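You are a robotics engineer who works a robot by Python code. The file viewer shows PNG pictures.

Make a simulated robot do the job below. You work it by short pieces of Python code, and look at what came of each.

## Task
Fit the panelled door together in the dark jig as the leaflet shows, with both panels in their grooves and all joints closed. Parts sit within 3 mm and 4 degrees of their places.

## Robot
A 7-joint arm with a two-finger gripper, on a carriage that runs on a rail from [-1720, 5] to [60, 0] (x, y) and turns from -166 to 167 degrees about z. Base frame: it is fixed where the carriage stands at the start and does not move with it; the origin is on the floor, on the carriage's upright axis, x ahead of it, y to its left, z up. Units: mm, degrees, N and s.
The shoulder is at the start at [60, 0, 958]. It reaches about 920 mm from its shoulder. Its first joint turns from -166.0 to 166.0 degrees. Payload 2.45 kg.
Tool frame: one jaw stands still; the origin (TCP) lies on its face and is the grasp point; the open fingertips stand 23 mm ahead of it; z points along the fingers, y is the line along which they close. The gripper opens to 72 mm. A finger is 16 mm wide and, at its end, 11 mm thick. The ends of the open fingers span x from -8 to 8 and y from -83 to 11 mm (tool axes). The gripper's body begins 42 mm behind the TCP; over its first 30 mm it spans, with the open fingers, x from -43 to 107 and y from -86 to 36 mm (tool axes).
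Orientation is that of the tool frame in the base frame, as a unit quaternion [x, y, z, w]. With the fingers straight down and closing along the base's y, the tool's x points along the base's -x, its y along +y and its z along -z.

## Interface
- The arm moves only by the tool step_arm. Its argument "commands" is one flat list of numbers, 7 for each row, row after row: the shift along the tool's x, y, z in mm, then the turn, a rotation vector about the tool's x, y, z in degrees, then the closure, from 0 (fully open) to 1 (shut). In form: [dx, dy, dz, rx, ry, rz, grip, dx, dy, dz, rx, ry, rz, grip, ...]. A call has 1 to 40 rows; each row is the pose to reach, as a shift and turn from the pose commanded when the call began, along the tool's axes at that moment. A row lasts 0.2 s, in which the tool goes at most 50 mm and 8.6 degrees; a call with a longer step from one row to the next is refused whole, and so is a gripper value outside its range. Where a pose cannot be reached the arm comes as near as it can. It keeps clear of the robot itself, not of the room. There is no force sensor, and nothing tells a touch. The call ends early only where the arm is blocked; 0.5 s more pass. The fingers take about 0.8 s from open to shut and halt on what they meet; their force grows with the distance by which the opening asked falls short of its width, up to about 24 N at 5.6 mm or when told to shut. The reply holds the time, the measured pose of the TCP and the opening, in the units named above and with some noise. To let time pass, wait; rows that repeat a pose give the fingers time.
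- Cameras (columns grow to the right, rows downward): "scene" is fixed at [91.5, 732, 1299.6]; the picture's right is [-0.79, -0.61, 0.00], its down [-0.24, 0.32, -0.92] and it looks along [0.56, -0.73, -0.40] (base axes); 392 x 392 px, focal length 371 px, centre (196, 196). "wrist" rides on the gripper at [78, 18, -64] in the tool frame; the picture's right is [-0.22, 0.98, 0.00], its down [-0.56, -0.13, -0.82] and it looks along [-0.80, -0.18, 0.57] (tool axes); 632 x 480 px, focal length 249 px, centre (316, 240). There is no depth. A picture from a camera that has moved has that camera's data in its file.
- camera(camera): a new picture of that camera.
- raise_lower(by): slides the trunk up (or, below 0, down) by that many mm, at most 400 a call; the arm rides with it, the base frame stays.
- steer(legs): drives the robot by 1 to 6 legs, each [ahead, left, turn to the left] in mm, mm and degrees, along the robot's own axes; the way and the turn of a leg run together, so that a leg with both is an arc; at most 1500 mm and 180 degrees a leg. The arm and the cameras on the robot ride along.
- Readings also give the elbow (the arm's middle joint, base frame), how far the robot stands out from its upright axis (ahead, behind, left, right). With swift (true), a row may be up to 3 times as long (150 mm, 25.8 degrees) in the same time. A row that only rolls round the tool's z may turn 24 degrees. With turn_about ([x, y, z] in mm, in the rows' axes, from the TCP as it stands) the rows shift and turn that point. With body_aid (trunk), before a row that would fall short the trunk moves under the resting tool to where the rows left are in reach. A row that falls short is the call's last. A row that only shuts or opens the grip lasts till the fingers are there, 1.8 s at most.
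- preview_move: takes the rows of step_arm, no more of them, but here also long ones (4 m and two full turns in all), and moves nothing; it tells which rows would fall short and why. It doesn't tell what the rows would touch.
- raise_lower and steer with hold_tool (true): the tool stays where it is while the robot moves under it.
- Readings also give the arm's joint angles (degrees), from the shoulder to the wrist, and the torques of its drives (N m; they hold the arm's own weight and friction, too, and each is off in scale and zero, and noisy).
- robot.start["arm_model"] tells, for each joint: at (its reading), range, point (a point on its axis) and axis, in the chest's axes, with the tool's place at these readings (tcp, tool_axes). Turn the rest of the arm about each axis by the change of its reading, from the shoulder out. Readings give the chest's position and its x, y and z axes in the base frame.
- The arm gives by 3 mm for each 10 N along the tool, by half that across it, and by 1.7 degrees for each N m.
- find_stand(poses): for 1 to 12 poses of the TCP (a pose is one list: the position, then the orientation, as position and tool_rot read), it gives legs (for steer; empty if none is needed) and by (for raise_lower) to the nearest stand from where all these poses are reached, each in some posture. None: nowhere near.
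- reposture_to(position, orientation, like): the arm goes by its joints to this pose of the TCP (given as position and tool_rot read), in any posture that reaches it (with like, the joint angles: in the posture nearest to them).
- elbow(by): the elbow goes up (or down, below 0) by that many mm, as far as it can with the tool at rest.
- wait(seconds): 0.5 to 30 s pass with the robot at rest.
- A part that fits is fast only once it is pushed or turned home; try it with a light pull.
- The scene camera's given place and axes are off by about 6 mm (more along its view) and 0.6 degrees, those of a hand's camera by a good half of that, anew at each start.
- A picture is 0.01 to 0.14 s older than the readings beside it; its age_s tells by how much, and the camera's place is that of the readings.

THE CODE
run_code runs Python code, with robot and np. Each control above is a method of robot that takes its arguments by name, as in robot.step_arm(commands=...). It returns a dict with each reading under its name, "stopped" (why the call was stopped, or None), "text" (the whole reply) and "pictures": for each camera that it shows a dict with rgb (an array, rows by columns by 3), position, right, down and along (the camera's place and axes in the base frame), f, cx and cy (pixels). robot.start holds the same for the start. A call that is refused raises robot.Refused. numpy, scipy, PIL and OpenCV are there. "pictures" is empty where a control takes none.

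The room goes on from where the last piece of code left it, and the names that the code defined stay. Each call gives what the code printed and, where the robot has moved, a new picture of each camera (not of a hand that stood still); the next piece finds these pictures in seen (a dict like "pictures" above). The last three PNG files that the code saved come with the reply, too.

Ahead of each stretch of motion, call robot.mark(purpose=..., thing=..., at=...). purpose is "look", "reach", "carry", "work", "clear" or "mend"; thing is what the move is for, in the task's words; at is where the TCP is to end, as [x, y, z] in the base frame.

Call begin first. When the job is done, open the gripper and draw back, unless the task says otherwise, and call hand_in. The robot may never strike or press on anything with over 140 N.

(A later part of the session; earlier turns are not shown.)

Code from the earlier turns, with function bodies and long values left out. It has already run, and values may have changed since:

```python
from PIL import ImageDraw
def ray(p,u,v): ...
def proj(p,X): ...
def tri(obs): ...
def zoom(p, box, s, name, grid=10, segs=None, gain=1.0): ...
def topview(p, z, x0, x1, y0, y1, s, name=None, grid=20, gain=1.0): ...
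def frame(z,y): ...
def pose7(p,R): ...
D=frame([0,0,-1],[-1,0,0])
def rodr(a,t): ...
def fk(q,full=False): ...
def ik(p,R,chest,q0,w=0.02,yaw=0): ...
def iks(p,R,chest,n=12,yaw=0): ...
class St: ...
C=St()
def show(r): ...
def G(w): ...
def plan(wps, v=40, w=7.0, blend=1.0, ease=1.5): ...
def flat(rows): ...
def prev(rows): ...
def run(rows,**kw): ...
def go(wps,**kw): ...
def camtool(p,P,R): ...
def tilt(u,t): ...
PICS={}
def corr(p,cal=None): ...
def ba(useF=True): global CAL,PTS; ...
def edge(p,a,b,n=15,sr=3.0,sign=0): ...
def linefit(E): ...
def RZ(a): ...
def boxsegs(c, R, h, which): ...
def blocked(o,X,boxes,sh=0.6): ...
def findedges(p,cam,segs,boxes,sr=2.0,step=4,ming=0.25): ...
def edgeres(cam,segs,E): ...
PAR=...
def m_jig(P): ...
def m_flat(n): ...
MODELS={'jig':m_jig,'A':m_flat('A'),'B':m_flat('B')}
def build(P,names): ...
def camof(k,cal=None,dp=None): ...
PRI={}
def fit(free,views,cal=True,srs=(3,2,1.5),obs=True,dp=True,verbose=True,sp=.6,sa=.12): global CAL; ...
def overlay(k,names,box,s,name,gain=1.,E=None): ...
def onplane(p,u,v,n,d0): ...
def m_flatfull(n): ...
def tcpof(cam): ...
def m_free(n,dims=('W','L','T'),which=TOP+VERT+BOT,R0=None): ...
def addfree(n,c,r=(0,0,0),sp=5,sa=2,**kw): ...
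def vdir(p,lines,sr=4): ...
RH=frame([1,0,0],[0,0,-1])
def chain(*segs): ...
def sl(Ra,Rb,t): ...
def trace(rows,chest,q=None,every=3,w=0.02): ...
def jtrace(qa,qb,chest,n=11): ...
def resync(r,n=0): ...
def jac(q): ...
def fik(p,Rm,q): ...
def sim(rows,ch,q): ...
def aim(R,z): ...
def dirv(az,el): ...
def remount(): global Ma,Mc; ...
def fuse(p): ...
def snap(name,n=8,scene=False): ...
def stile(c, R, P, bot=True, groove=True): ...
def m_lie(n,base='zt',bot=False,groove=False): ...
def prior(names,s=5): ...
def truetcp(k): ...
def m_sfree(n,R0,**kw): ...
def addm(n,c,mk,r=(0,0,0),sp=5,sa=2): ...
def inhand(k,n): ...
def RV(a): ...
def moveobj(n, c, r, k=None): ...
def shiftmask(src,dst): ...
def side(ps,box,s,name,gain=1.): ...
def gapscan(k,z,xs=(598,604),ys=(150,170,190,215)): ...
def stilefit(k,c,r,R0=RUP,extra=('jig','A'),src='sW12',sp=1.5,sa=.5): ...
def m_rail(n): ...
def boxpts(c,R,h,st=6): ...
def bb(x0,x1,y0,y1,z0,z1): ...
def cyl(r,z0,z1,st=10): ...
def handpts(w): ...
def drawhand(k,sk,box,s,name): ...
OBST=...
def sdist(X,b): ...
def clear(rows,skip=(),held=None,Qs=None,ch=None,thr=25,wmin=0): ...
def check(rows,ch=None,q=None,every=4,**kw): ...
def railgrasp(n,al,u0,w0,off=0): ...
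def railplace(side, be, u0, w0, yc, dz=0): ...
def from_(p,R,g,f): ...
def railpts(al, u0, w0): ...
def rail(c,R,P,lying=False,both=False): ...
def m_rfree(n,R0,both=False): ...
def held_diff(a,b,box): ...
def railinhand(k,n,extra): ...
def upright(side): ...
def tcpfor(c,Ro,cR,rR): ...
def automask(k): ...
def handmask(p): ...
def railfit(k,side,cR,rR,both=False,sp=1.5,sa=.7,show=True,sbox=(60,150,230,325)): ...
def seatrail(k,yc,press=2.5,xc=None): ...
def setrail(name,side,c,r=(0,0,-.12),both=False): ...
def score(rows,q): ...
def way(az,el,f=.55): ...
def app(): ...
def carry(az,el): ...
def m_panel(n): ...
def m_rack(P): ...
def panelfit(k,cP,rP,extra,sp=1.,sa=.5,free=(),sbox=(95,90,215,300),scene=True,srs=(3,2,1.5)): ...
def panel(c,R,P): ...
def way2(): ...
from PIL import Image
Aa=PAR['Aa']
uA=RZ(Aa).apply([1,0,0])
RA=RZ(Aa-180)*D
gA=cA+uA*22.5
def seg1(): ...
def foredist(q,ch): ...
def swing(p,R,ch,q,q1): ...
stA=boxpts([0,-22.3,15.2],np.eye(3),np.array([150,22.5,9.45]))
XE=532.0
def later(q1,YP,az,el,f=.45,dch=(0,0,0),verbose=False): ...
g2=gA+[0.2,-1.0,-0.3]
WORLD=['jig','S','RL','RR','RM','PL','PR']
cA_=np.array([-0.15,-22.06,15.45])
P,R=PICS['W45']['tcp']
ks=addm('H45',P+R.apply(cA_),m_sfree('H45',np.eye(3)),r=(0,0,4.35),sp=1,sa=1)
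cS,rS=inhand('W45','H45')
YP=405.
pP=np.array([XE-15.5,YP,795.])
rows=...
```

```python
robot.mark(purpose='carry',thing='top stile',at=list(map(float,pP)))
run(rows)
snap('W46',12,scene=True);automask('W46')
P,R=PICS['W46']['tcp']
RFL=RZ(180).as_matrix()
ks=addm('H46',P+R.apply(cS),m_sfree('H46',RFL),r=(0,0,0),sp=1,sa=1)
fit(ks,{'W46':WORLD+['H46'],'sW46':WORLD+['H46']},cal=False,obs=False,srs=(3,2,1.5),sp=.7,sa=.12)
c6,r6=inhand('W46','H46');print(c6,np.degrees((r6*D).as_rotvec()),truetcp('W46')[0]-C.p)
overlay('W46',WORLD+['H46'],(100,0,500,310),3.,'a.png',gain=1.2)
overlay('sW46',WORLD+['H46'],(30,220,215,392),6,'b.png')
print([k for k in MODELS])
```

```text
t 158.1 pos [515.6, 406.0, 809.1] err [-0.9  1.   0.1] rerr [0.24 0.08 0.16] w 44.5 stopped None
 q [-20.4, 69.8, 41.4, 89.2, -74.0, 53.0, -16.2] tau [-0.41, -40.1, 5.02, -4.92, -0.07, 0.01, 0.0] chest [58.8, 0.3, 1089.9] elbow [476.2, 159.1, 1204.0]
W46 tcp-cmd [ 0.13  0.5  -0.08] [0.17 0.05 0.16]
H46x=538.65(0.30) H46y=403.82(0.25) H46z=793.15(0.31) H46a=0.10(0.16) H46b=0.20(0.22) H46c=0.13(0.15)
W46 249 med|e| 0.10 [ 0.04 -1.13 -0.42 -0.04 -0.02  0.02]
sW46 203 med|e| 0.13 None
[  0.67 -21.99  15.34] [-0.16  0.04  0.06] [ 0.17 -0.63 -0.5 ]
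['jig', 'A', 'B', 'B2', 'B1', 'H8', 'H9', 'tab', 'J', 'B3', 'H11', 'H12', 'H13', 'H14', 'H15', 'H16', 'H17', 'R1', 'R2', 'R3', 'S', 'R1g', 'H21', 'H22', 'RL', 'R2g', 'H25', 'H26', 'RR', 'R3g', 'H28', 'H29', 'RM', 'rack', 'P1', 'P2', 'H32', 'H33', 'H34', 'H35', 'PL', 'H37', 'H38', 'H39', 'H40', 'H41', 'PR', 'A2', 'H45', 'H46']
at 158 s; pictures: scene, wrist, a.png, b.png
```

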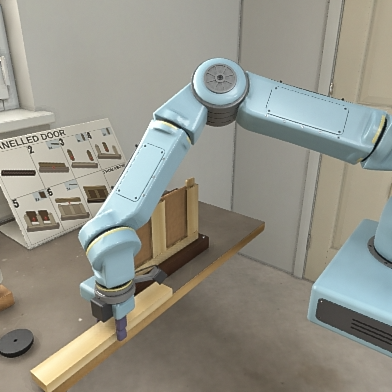

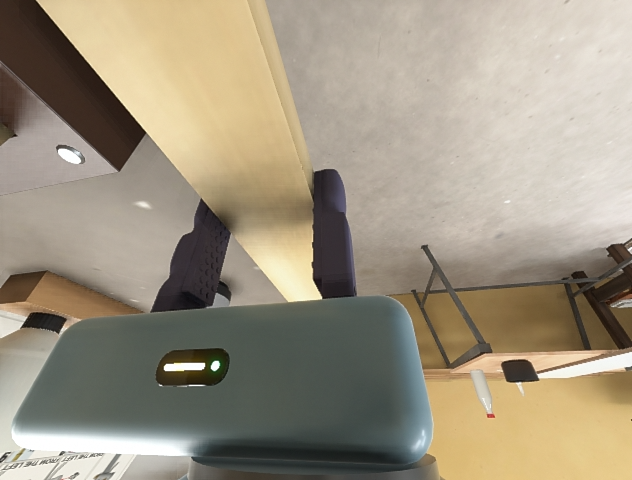

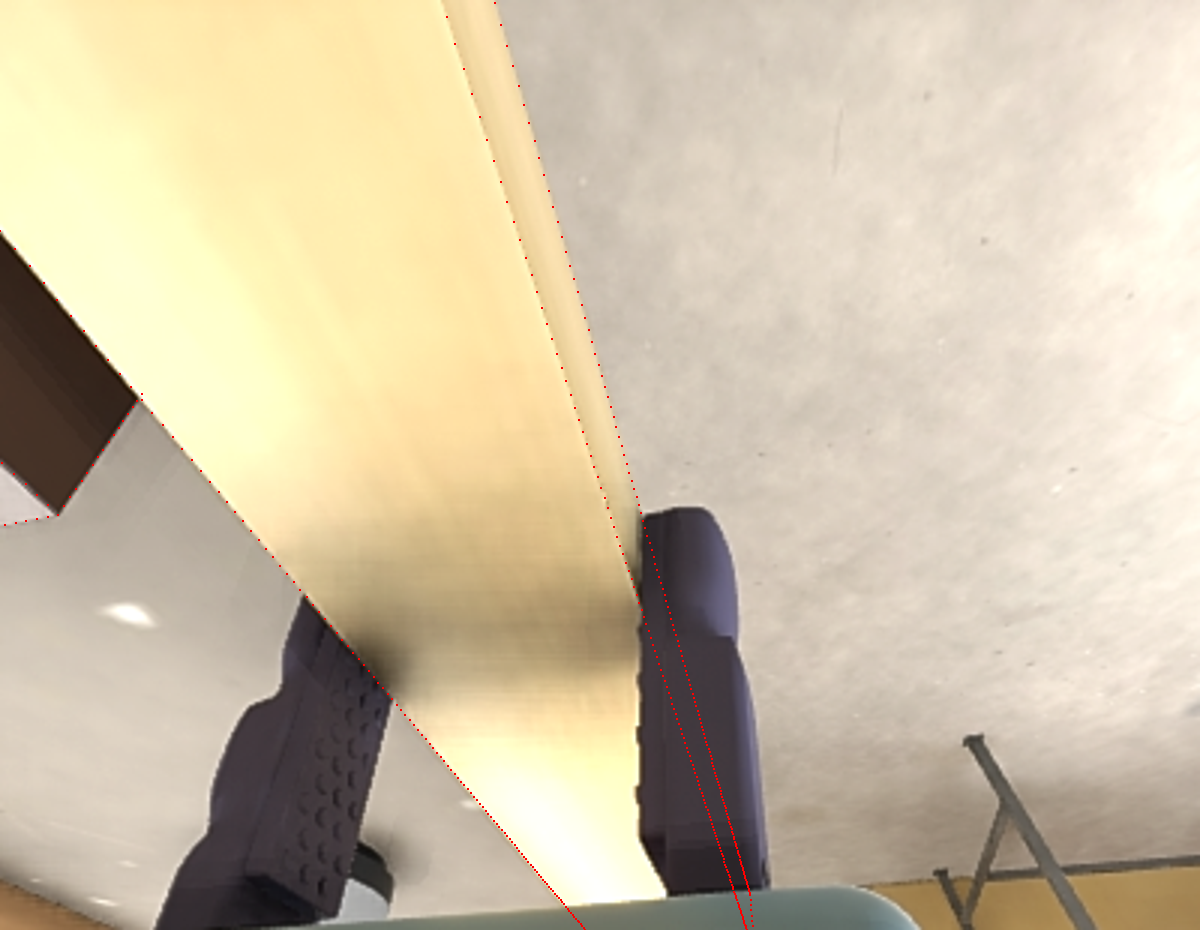

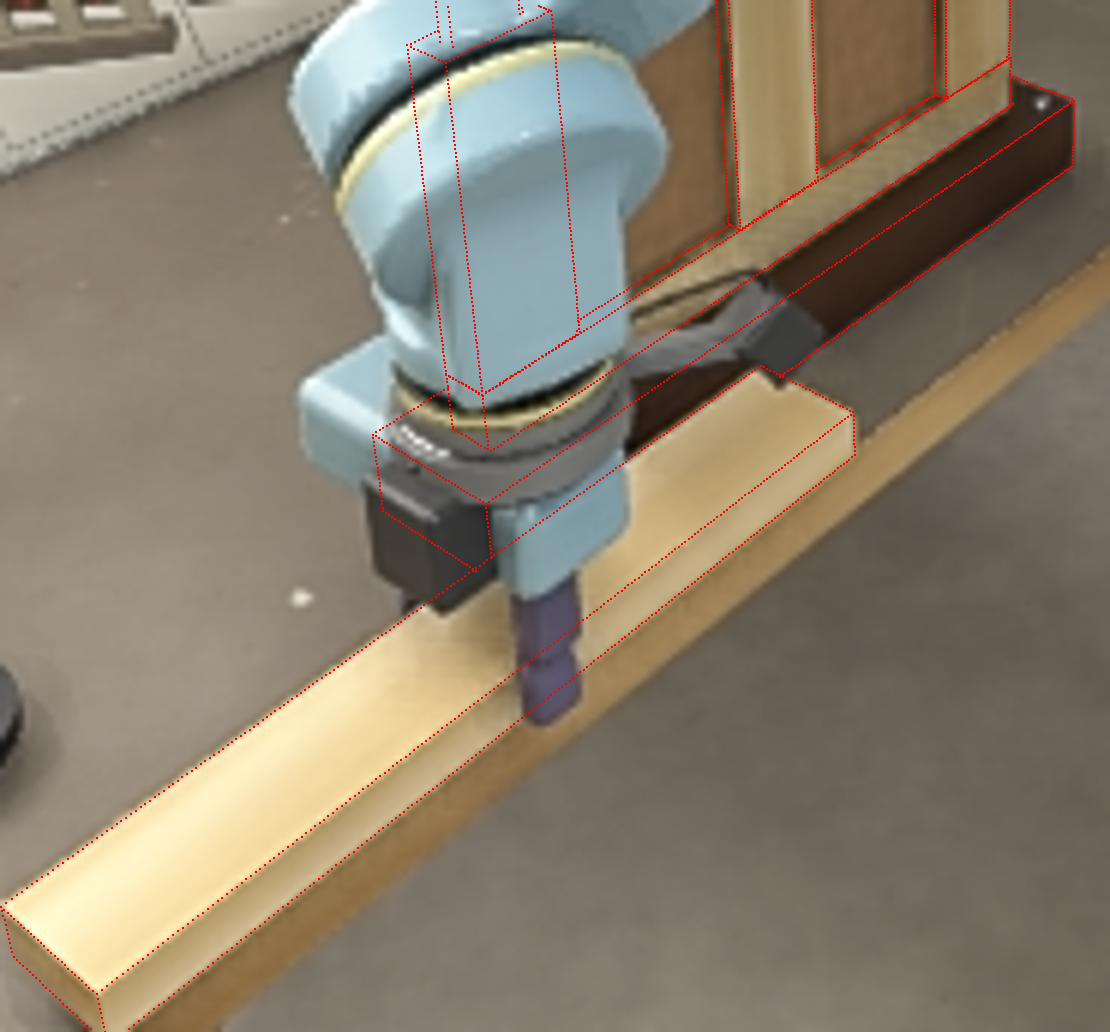

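```python
from scipy.ndimage import map_coordinates as mc
def rect(k,xs,ys,z=769.85):
    cam=camof(k);X,Y=np.meshgrid(xs,ys);Pp=np.stack([X.ravel(),Y.ravel(),np.full(X.size,z)],1)
    uv=proj(cam,Pp);ok=((Pp-cam['position'])@cam['along']>10)
    im=PICS[k]['rgb'].astype(float)
    out=np.stack([mc(im[...,c],[uv[:,1]-.5,uv[:,0]-.5],order=3,cval=0) for c in range(3)],1)*ok[:,None]
    return out.reshape(len(ys),len(xs),3)
xs=np.arange(512,552,.25);ys=np.arange(600,-150,-1.)
names=['sW45','sW12']+[k for k in PICS if k[0]=='W']
tiles=[];lab=[]
for k in names:
    try: t=rect(k,xs,ys)
    except Exception as e: continue
    if (t[150:300].sum(2)>0).mean()>.3 or k in('W38','W39'): tiles.append(t);lab.append(k)
print(lab,[camof(k)['position'].round(0) for k in lab])
def sheet(tl,lb,name):
    im=Image.fromarray(np.clip(np.hstack(tl)*1.2,0,255).astype('uint8'));d=ImageDraw.Draw(im)
    for i,k in enumerate(lb):
        d.text((i*len(xs)+2,2),k,fill=(255,0,0))
        for yy in range(0,750,50): d.line([(i*len(xs)+80,yy),(i*len(xs)+80,yy+5)],fill=(255,0,0))
    for yy in range(50,750,50): d.text((2,yy),str(600-yy),fill=(0,255,255))
    im.save(name)
n=10
for j,f in zip(range(0,len(tiles),n),'abc'): sheet(tiles[j:j+n],lab[j:j+n],f+'.png')
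```

```text
['sW45', 'sW12', 'W2', 'W5', 'W8', 'W9', 'W10', 'W11', 'W12', 'W13', 'W14', 'W15', 'W16', 'W17', 'W21', 'W22', 'W25', 'W26', 'W28', 'W29', 'W30', 'W31', 'W32', 'W33', 'W34', 'W35', 'W36', 'W37', 'W38', 'W39', 'W40', 'W41', 'W46'] [array([  86.,  736., 1305.]), array([  86.,  736., 1305.]), array([ 613.,  -47., 1018.]), array([546.,  55., 882.]), array([544.,  89., 864.]), array([544.,  91., 852.]), array([448., 117., 781.]), array([491., 118., 788.]), array([583., 118., 935.]), array([582., 118., 929.]), array([583., 120., 924.]), array([582., 117., 921.]), array([582., 118., 918.]), array([581., 120., 905.]), array([ 637.,  316., 1073.]), array([ 640.,  315., 1044.]), array([ 581.,   80., 1075.]), array([ 584.,   79., 1045.]), array([ 583.,  179., 1074.]), array([ 584.,  181., 1043.]), array([ 692.,  182., 1178.]), array([ 778., -207.,  979.]), array([ 778., -207., 1009.]), array([ 591.,  182., 1187.]), array([ 589.,  182., 1148.]), array([ 590.,  183., 1019.]), array([ 830., -170., 1014.]), array([ 831., -171., 1044.]), array([ 591.,   89., 1220.]), array([ 589.,   91., 1184.]), array([ 589.,   91., 1066.]), array([ 589.,   91., 1055.]), array([498., 324., 876.])]
at 158 s; pictures: a.png, b.png, c.png
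```

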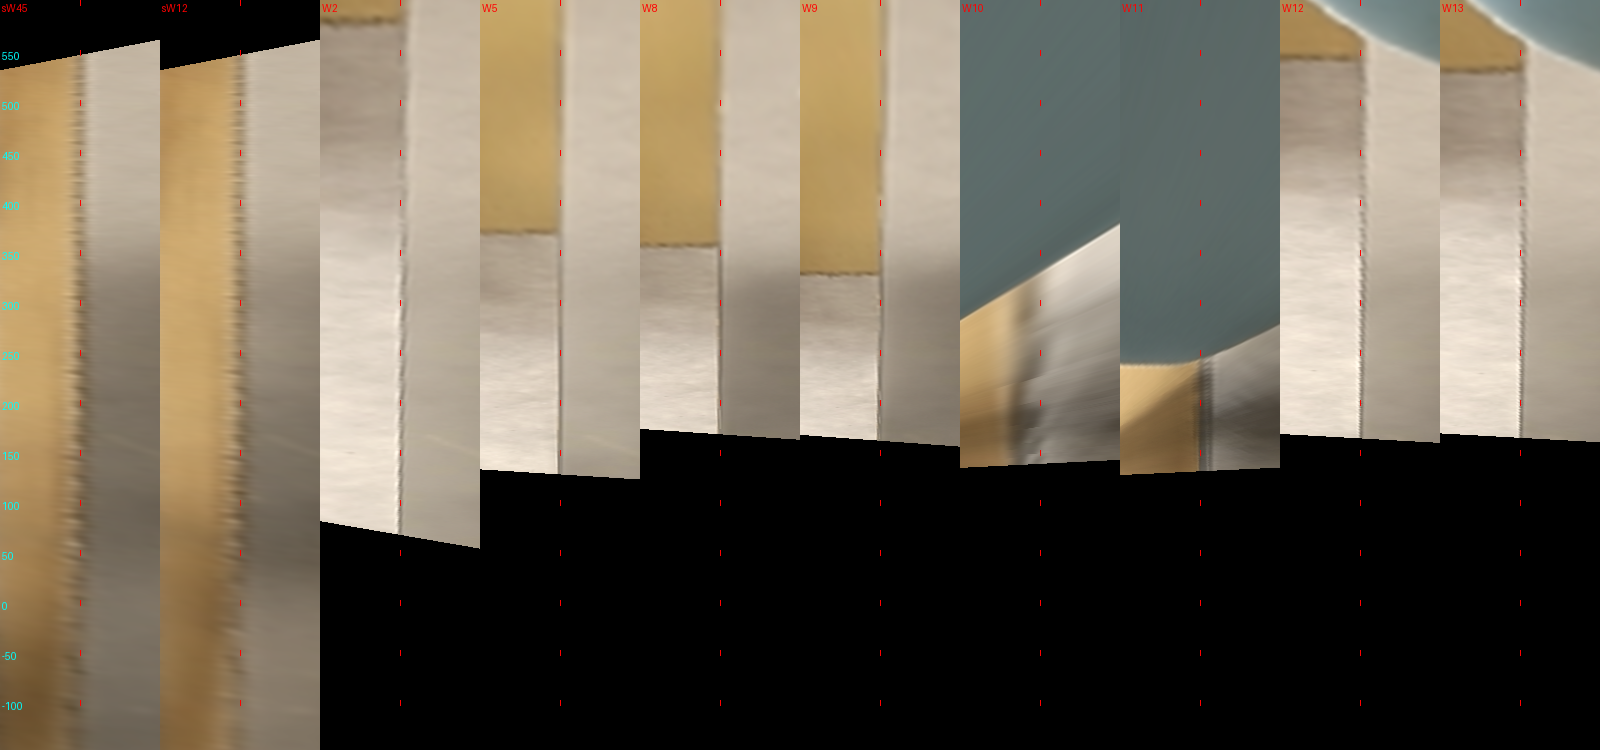

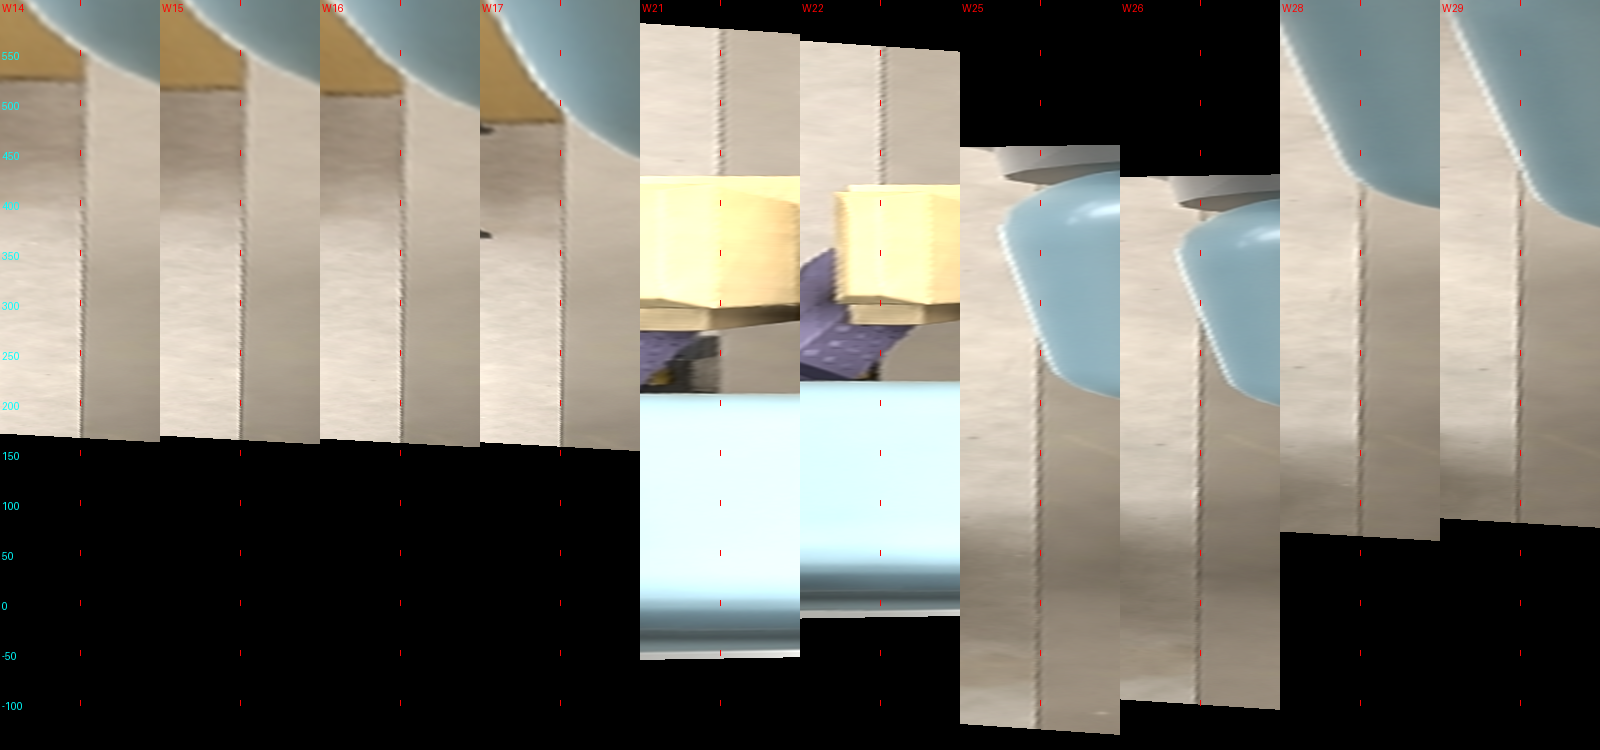

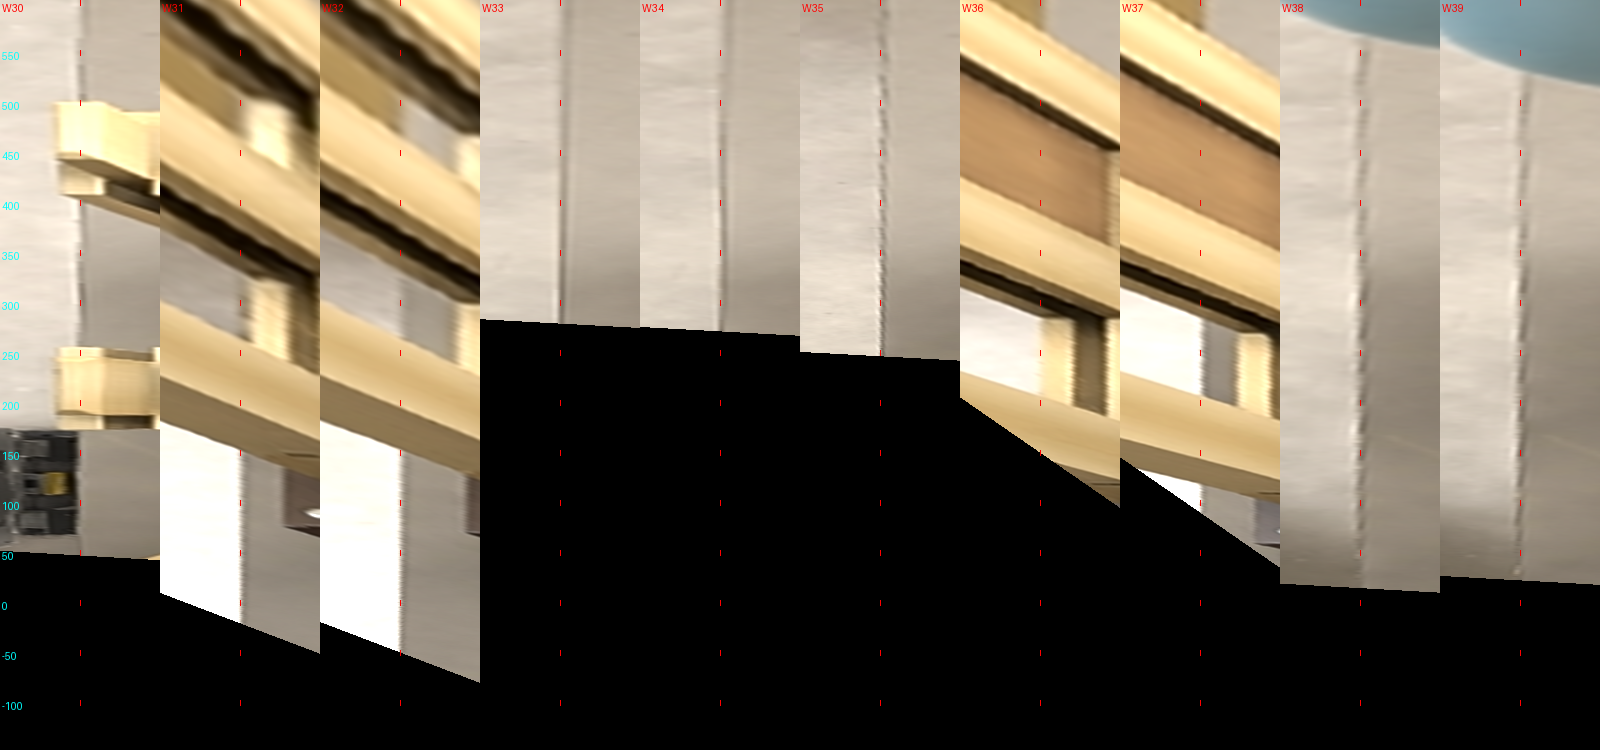

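```python
p7=C.p+[0,0,-14.2]
robot.mark(purpose='carry',thing='top stile',at=list(map(float,p7)))
go([(p7+[0,0,3],D,1,6),(p7,D,1,2.5)],ease=1.2)
snap('W47',12,scene=True);automask('W47')
P,R=PICS['W47']['tcp']
ks=addm('H47',P+R.apply(c6),m_sfree('H47',RFL),r=(0,0,0),sp=1,sa=1)
fit(ks,{'W47':WORLD+['H47'],'sW47':WORLD+['H47']},cal=False,obs=False,srs=(3,2,1.5),sp=.7,sa=.12)
c7,r7=inhand('W47','H47');print(c7,np.degrees((r7*D).as_rotvec()),truetcp('W47')[0]-C.p)
overlay('W47',WORLD+['H47'],(0,0,500,310),2.4,'a.png',gain=1.2)
overlay('sW47',WORLD+['H47'],(20,260,190,392),7,'b.png')
```

```text
t 159.3 pos [515.7, 403.3, 794.0] err [-0.8 -1.7 -0.8] rerr [0.08 0.08 0.16] w 44.5 stopped None
 q [-20.9, 71.0, 40.5, 88.7, -74.5, 51.8, -15.3] tau [-0.64, -40.01, 5.02, -4.99, -0.15, -0.01, -0.02] chest [58.7, 0.2, 1089.9] elbow [477.1, 162.3, 1196.4]
W47 tcp-cmd [-0.99 -1.01  0.02] [0.09 0.04 0.15]
H47x=537.84(0.27) H47y=403.15(0.27) H47z=779.57(0.29) H47a=0.13(0.18) H47b=0.23(0.22) H47c=0.07(0.16)
W47 283 med|e| 0.07 [ 0.36 -0.53  0.02  0.02 -0.03 -0.02]
sW47 179 med|e| 0.12 None
[  0.39 -21.98  15.25] [-0.21 -0.02  0.05] [-0.64 -1.53  0.03]
at 159 s; pictures: scene, wrist, a.png, b.png
```

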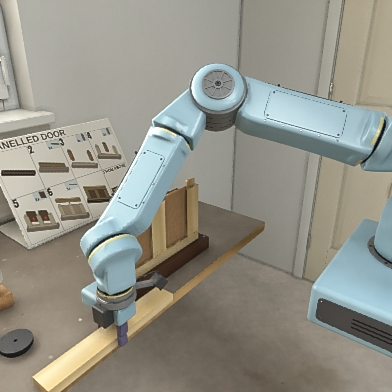

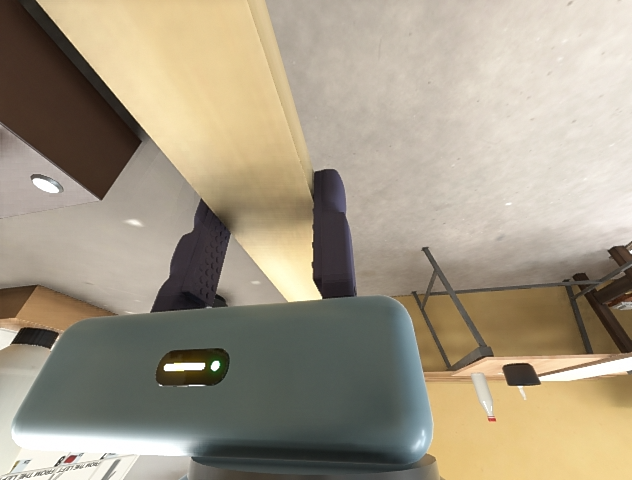

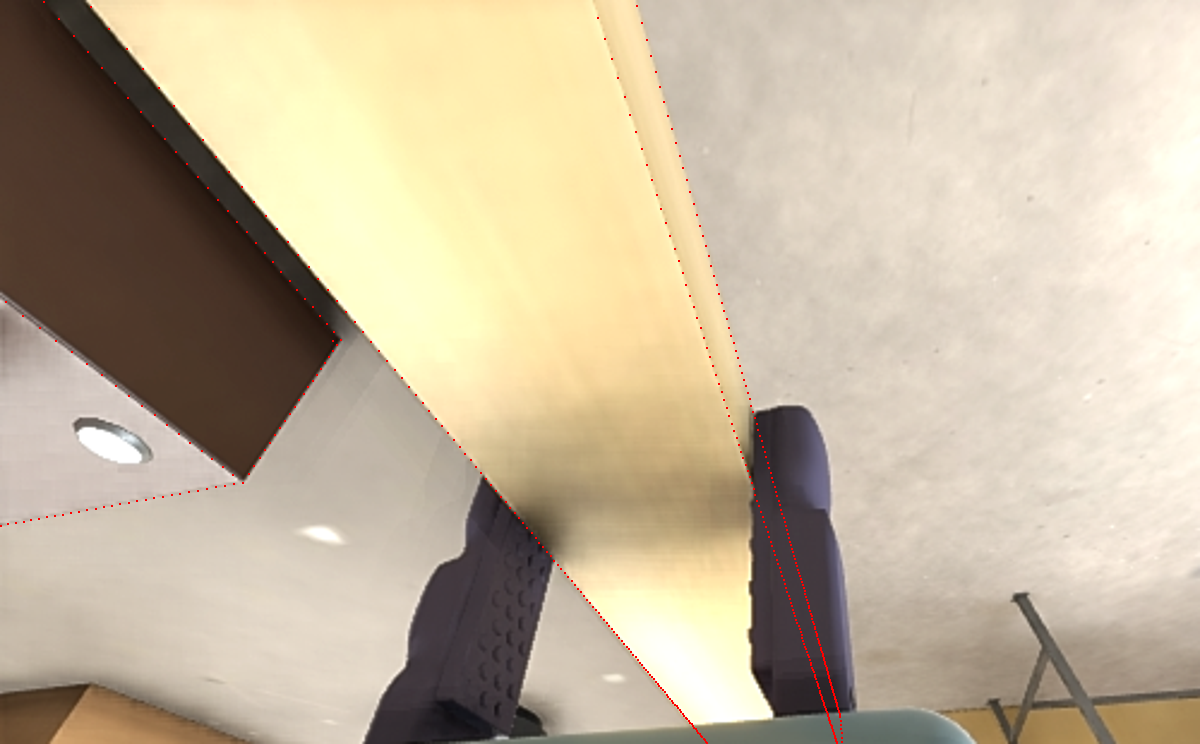

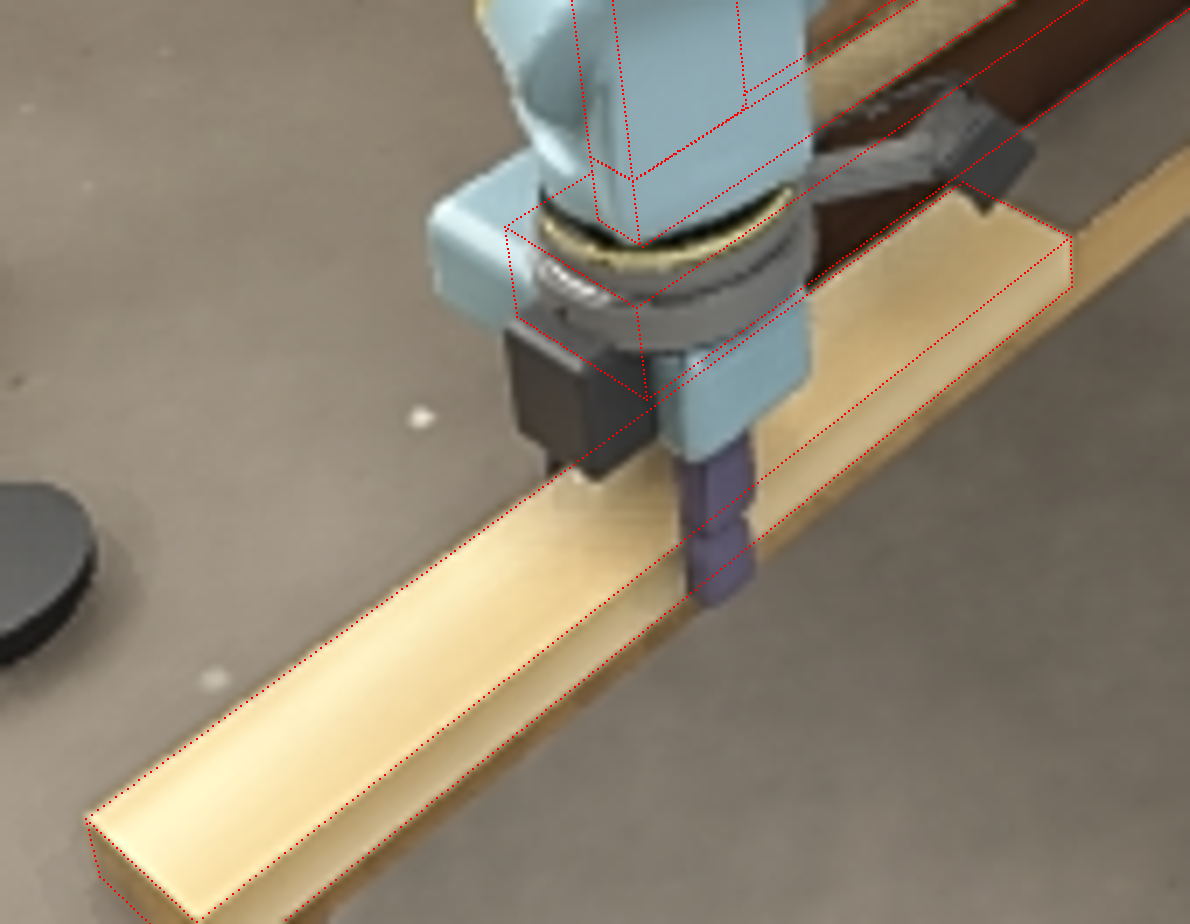

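```python
robot.mark(purpose='clear',thing='top stile',at=list(map(float,C.p+[-3,0,0])))
p8=C.p+[0.7,0,-0.4]
run([(p8,D,1),(p8,D,G(56)),(p8+[-1.5,0,0.5],D,G(56)),(p8+[-3.5,0,2],D,G(56))])
snap('W48',12,scene=True);automask('W48')
ks=addm('H48',[538.3,403.1,779.3],m_sfree('H48',RFL),r=(0,0,0),sp=1.5,sa=1.5)
fit(ks,{'W48':WORLD+['H48'],'sW48':WORLD+['H48']},cal=False,obs=False,srs=(3,2,1.5),sp=.7,sa=.12)
print(truetcp('W48')[0]-C.p)
overlay('W48',WORLD+['H48'],(0,0,500,310),2.4,'a.png',gain=1.2)
overlay('sW48',WORLD+['H48'],(20,260,190,392),7,'b.png')
```

```text
t 160.6 pos [512.5, 406.7, 796.1] err [-1.2  1.7 -0.3] rerr [0.24 0.08 0.32] w 55.6 stopped None
 q [-21.0, 70.7, 40.5, 89.2, -74.5, 51.7, -14.9] tau [-0.52, -38.92, 4.87, -4.48, -0.12, 0.0, 0.0] chest [58.6, 0.1, 1089.9] elbow [477.2, 159.9, 1196.7]
W48 tcp-cmd [-0.45  1.17  0.19] [0.19 0.06 0.25]
H48x=539.04(0.31) H48y=403.51(0.28) H48z=779.27(0.32) H48a=-0.03(0.19) H48b=0.14(0.23) H48c=-0.17(0.16)
W48 246 med|e| 0.07 [ 0.08 -0.    0.04  0.01  0.   -0.04]
sW48 184 med|e| 0.13 None
[-0.37  1.17  0.24]
at 161 s; pictures: scene, wrist, a.png, b.png
```

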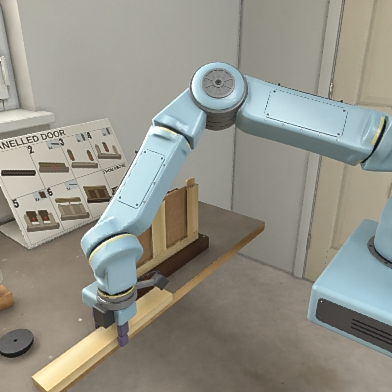

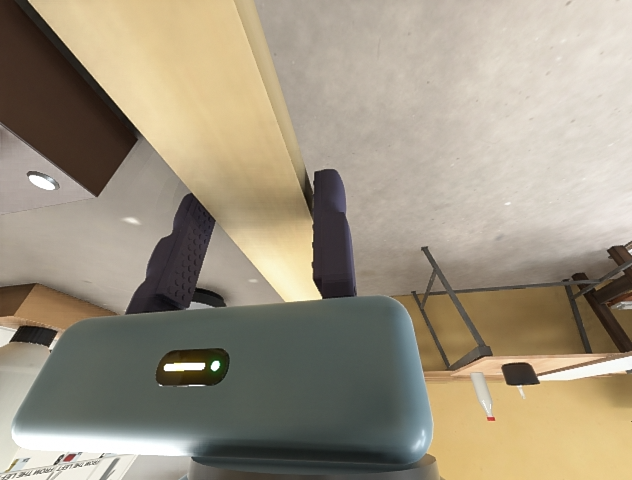

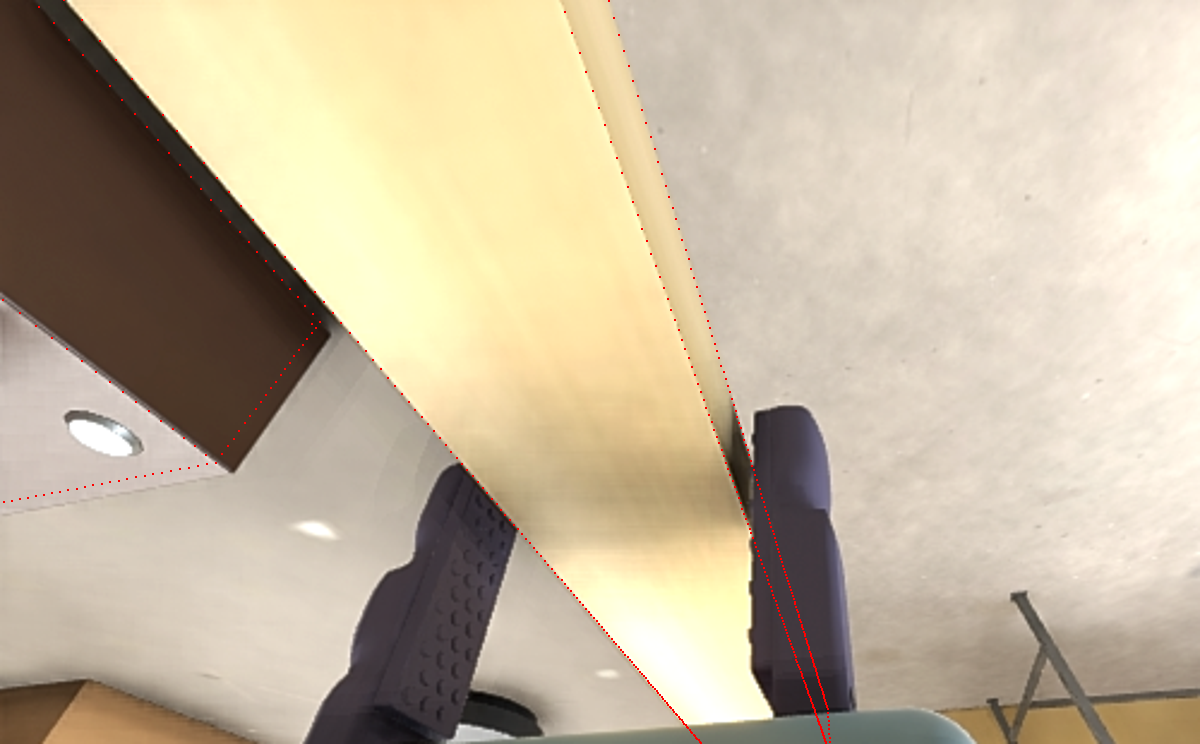

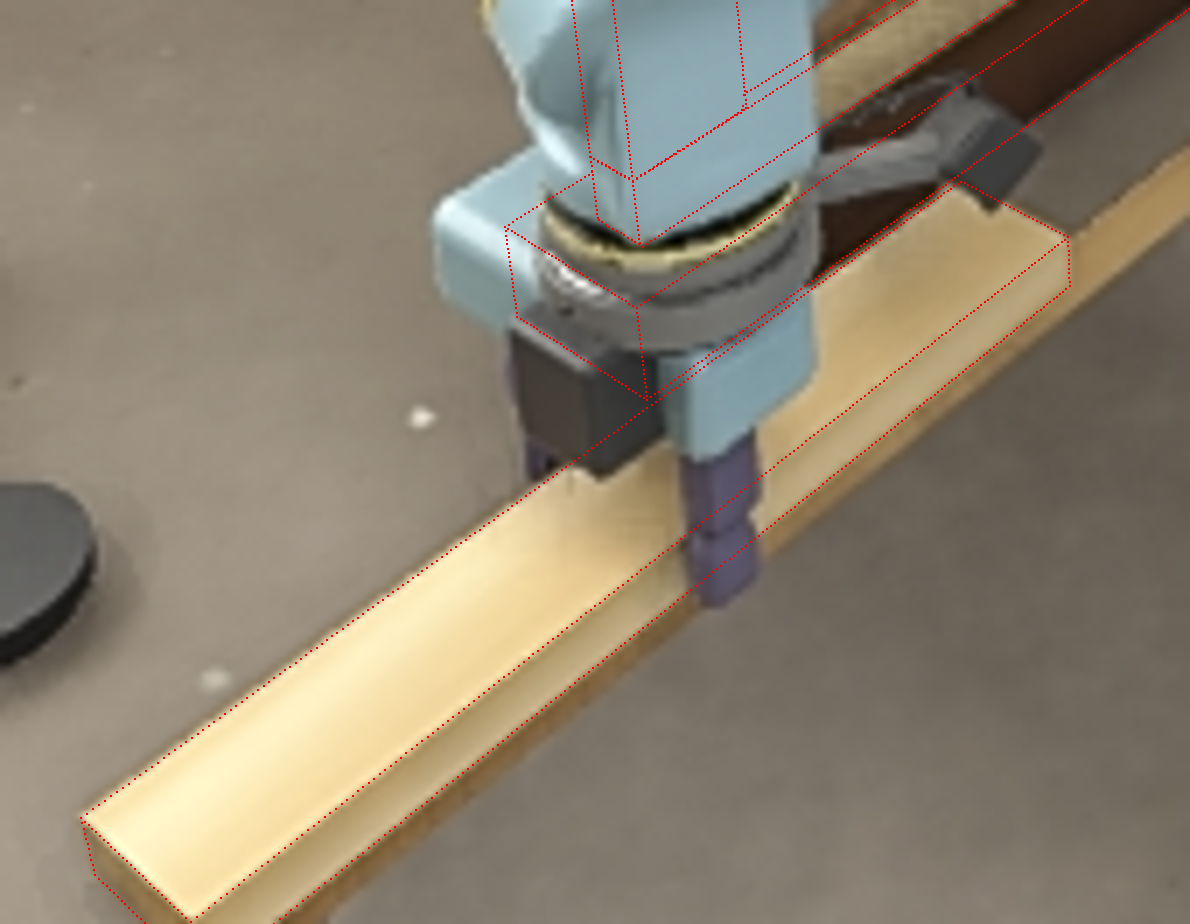

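```python
OBST['A']=[(np.array([539.,403.4,779.3]),np.eye(3),np.array([22.5,150,9.45]))]
pl=np.array([XE-23.8,403.4,769.85])
Pn=C.p.copy()
rows=plan([(Pn+[0,0,34],D,G(56),16),(Pn+[-48,0,44],aim(sl(D,RH,.4),dirv(-25,-52)),G(44)),(pl+[-48,0,-1],aim(RH,dirv(-3,-4)),G(36)),(pl+[-26,0,-5],RH,G(36),14)],w=7,ease=1.6)
ql=check(rows,thr=40);r=prev(rows)
print(r.keys())
for i,(p,R,g) in enumerate(rows):
    hp=handpts(72*(1-g));print(i,p.round(0),R.apply([0,0,1]).round(2),[round(float(sdist(p+R.apply(hp[k]),OBST['A'][0]).min()),1) for k in('fix','mov','body','cam')])
```

```text
rows 19 margin [ 89.  32. 106.  42.  29.  68. 106.] maxstep [5. 4. 4. 3. 7. 5. 9.] err 0.0
  end q [ -75.   86.  -11.   96. -135.   96.   66.]
  clear: [(('fix', 'A'), (2.8, 0)), (('mov', 'table'), (7.8, 0)), (('mov', 'A'), (8.2, 0)), (('fix', 'table'), (19.0, 0)), (('mov', 'jig'), (29.3, 0)), (('body', 'RL'), (38.9, 1))]
19 every row is in reach
dict_keys(['stopped', 'text', 'every row is in reach', 'pictures'])
0 [514. 405. 801.] [ 0.  0. -1.] [2.8, 8.2, 54.0, 65.6]
1 [514. 405. 814.] [ 0.  0. -1.] [3.8, 8.6, 67.5, 79.0]
2 [512. 405. 827.] [ 0.02 -0.01 -1.  ] [16.0, 17.9, 80.5, 92.8]
3 [506. 405. 832.] [ 0.1  -0.04 -0.99] [21.8, 25.6, 85.4, 101.8]
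4 [497. 405. 834.] [ 0.21 -0.09 -0.97] [26.2, 32.8, 88.3, 110.0]
5 [489. 405. 836.] [ 0.31 -0.14 -0.94] [31.4, 39.8, 92.3, 119.1]
6 [480. 405. 837.] [ 0.4  -0.18 -0.9 ] [37.3, 46.5, 97.2, 128.7]
7 [472. 405. 839.] [ 0.49 -0.23 -0.84] [43.6, 52.8, 102.8, 138.8]
8 [466. 405. 837.] [ 0.58 -0.25 -0.77] [46.0, 55.4, 105.1, 142.9]
9 [465. 405. 829.] [ 0.67 -0.23 -0.7 ] [41.7, 52.1, 101.5, 137.1]
10 [464. 405. 820.] [ 0.75 -0.2  -0.63] [37.2, 47.8, 97.5, 130.4]
11 [463. 404. 810.] [ 0.82 -0.17 -0.54] [34.1, 43.6, 94.5, 124.7]
12 [463. 404. 801.] [ 0.88 -0.15 -0.44] [32.6, 39.6, 92.6, 120.1]
13 [462. 404. 792.] [ 0.93 -0.12 -0.34] [32.3, 36.3, 91.8, 117.1]
14 [461. 404. 783.] [ 0.97 -0.09 -0.24] [32.3, 34.0, 92.4, 115.5]
15 [461. 404. 774.] [ 0.99 -0.06 -0.13] [32.3, 33.0, 94.0, 114.4]
16 [467. 403. 768.] [ 1.   -0.04 -0.05] [26.3, 28.0, 89.6, 105.9]
17 [478. 403. 766.] [ 1.   -0.01 -0.01] [15.7, 19.2, 79.6, 92.4]
18 [482. 403. 765.] [1. 0. 0.] [12.4, 16.6, 76.3, 88.0]
at 161 s; pictures: scene, wrist
```

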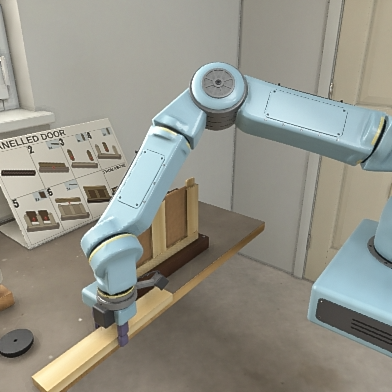

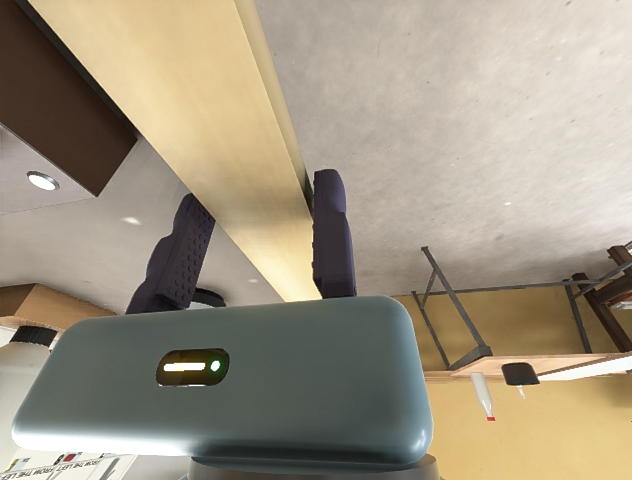

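```python
robot.mark(purpose='reach',thing='top stile',at=list(map(float,pl)))
run(rows)
snap('W49',12,scene=True);automask('W49')
MODELS['A3']=m_sfree('A3',RFL);ks=addm('A3',[539.0,403.4,779.3],MODELS['A3'],sp=.5,sa=.2)
fit(ks,{'W49':WORLD+['A3'],'sW49':WORLD+['A3']},cal=False,obs=False,srs=(5,3,2,1.5),sp=1.,sa=.12)
P,R=truetcp('W49');print(P,P-C.p,np.degrees((R*C.R.inv()).as_rotvec()))
overlay('W49',WORLD+['A3'],(100,0,500,310),3,'a.png',gain=1.2)
overlay('sW49',WORLD+['A3'],(20,240,240,392),6,'b.png')
```

```text
t 164.9 pos [480.3, 403.4, 766.0] err [-1.9   0.    1.15] rerr [-0.06  0.06  0.17] w 36.5 stopped None
 q [-74.4, 85.4, -10.7, 96.3, -136.2, 96.1, 65.4] tau [-0.23, -37.46, -2.06, -1.16, 0.02, 0.63, -0.02] chest [58.7, 0.2, 1090.2] elbow [234.8, 393.6, 1084.3]
W49 tcp-cmd [-0.89 -0.12  1.79] [-0.06  0.    0.18]
A3x=538.74(0.22) A3y=403.71(0.20) A3z=779.84(0.18) A3a=-0.01(0.09) A3b=0.01(0.19) A3c=-0.07(0.12)
W49 175 med|e| 0.15 [-0.58 -0.69 -0.43  0.08 -0.06 -0.05]
sW49 422 med|e| 0.14 None
[480.73 402.6  766.21] [-1.47 -0.8   1.36] [ 0.02 -0.06  0.13]
at 165 s; pictures: scene, wrist, a.png, b.png
```

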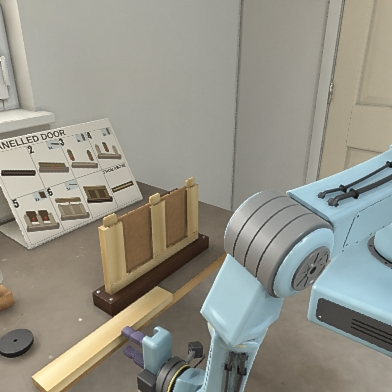

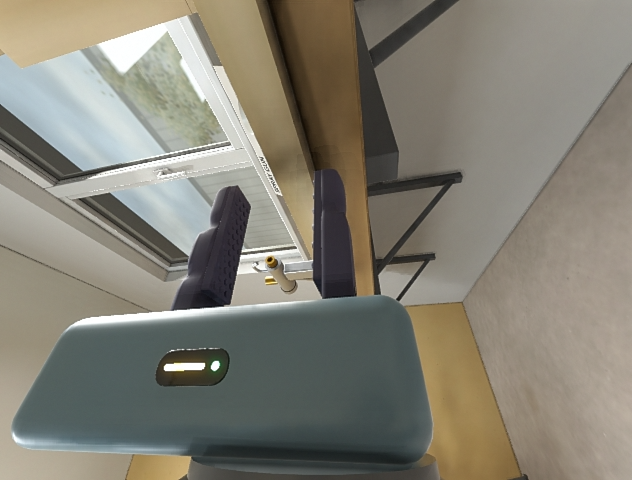

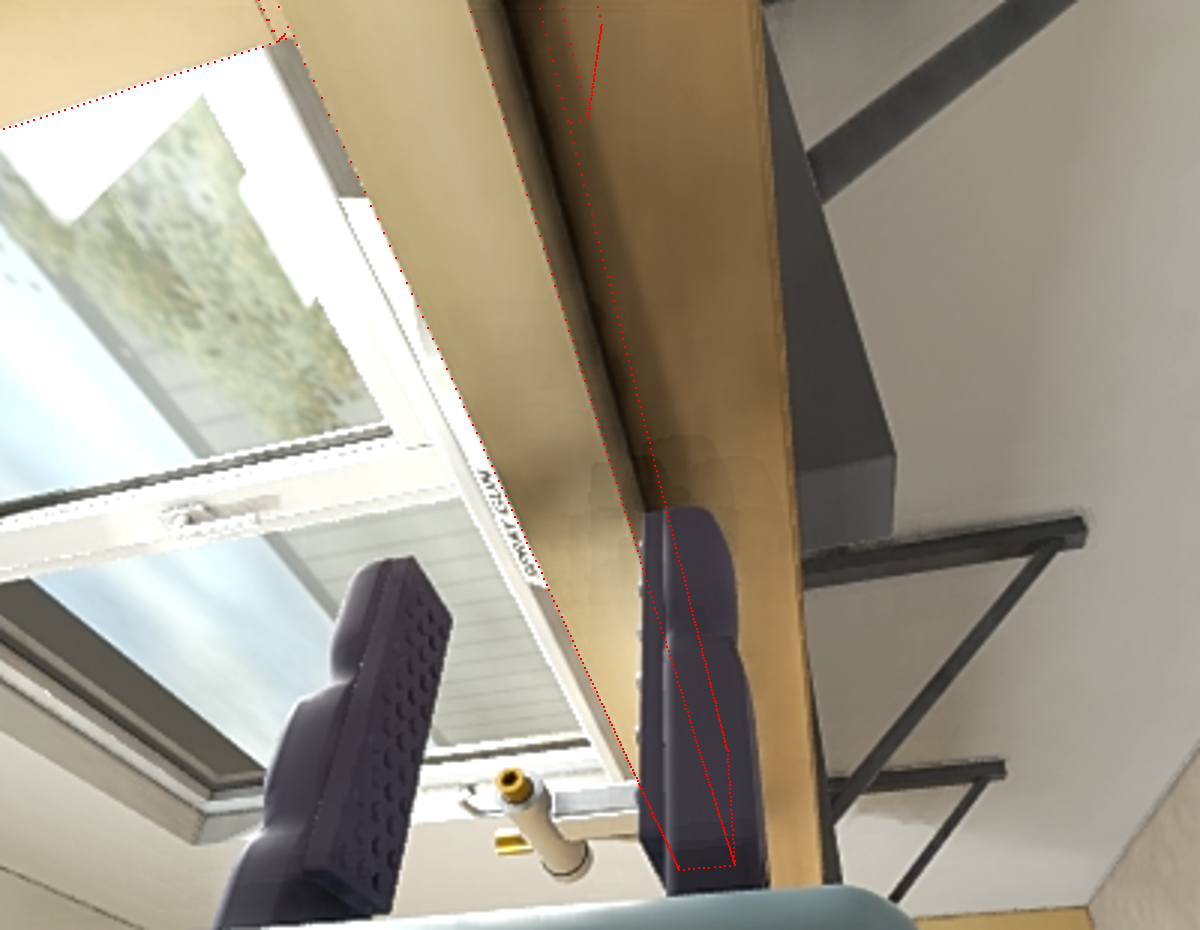

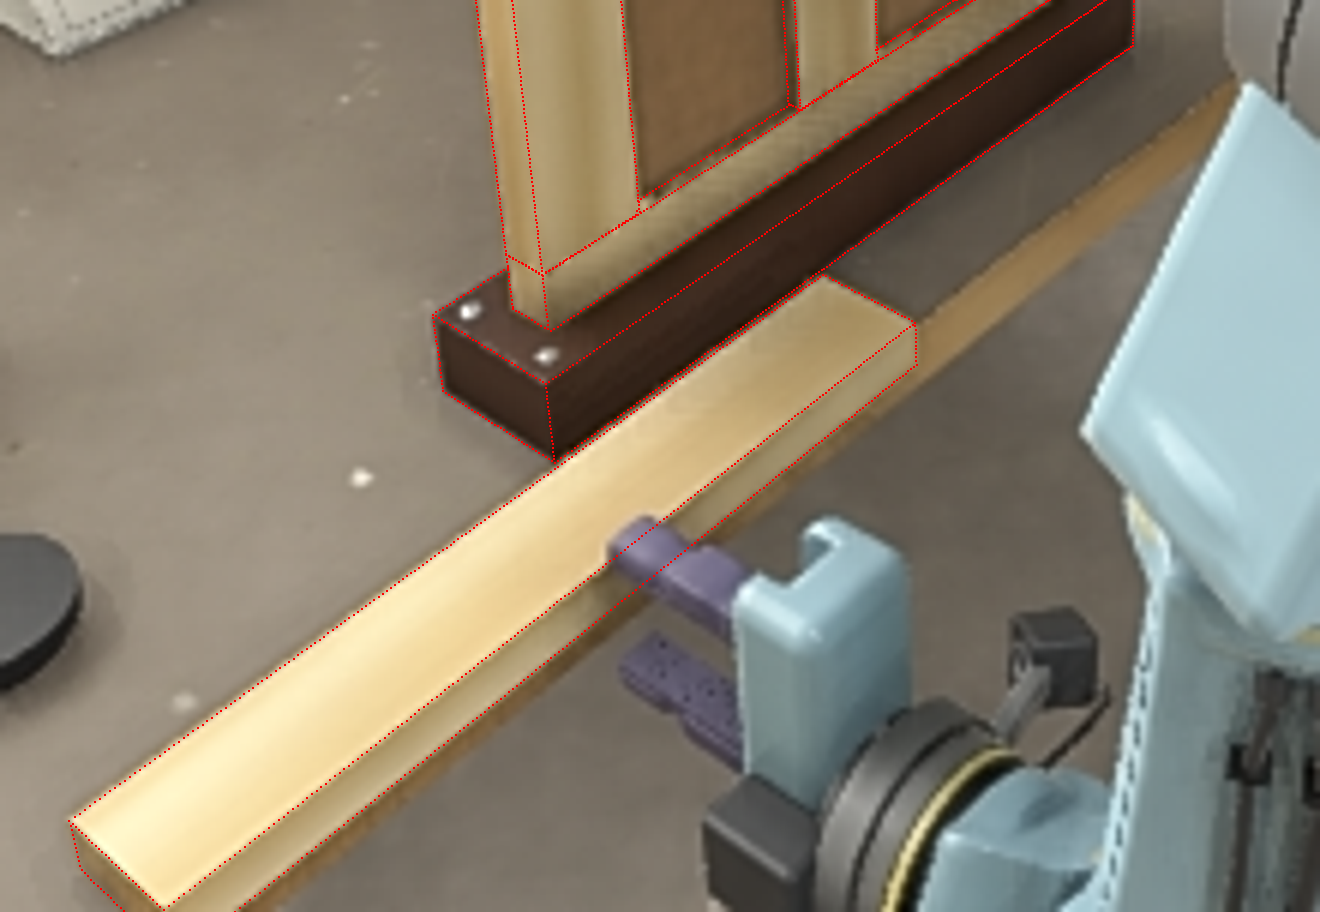

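```python
pg=np.array([509.6,404.3,768.9])
rows=plan([(pg+[-6,0,-3.6],RH,G(34),9),(pg+[-0.5,0,-2.2],RH,G(30),4),(pg,RH,G(28),3)],ease=1.2)
check(rows,thr=10)
robot.mark(purpose='reach',thing='top stile',at=list(map(float,pg)))
run(rows+[(pg,RH,1)])
snap('W50',12,scene=True);automask('W50')
ks=addm('H50',[538.8,403.6,779.4],m_sfree('H50',RFL),sp=1,sa=1)
fit(ks,{'W50':WORLD+['H50'],'sW50':WORLD+['H50']},cal=False,obs=False,srs=(4,3,2,1.5),sp=1.,sa=.12)
P,R=truetcp('W50');print(P,P-C.p,np.degrees((R*C.R.inv()).as_rotvec()))
c8,r8=inhand('W50','H50');print(c8,np.degrees((r8*RH).as_rotvec()))
overlay('W50',WORLD+['H50'],(100,0,500,310),3,'a.png',gain=1.5)
overlay('sW50',WORLD+['H50'],(20,240,240,392),6,'b.png')
```

```text
rows 6 margin [ 90.  32. 135.  51.  27.  68. 107.] maxstep [1. 0. 0. 1. 0. 1. 0.] err 0.0
  end q [ -72.   85.  -12.   94. -137.   94.   65.]
  clear: [(('fix', 'table'), (-1.6, 5)), (('fix', 'A'), (0.9, 5)), (('mov', 'A'), (8.1, 4))]
t 167.0 pos [508.4, 403.4, 770.0] err [-1.2 -0.9  1.1] rerr [-0.11 -0.23  0.11] w 18.2 stopped None
 q [-72.2, 85.3, -12.1, 94.4, -137.4, 94.0, 65.2] tau [0.53, -35.25, -2.18, -2.7, -0.12, 0.29, -0.05] chest [58.4, -0.0, 1090.2] elbow [247.2, 386.3, 1086.5]
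W50 tcp-cmd [-1.11 -1.27  1.51] [-0.12 -0.24  0.14]
H50x=539.65(0.28) H50y=403.59(0.21) H50z=779.11(0.19) H50a=-0.10(0.11) H50b=-2.22(0.20) H50c=-0.08(0.15)
W50 164 med|e| 0.06 [-0.98 -0.42 -1.44  0.1   0.09 -0.03]
sW50 411 med|e| 0.16 None
[507.52 402.61 768.97] [-2.08 -1.69  0.07] [-0.02 -0.15  0.12]
[ -0.91 -10.05  32.17] [ 2.07  0.2  -0.09]
at 167 s; pictures: scene, wrist, a.png, b.png
```

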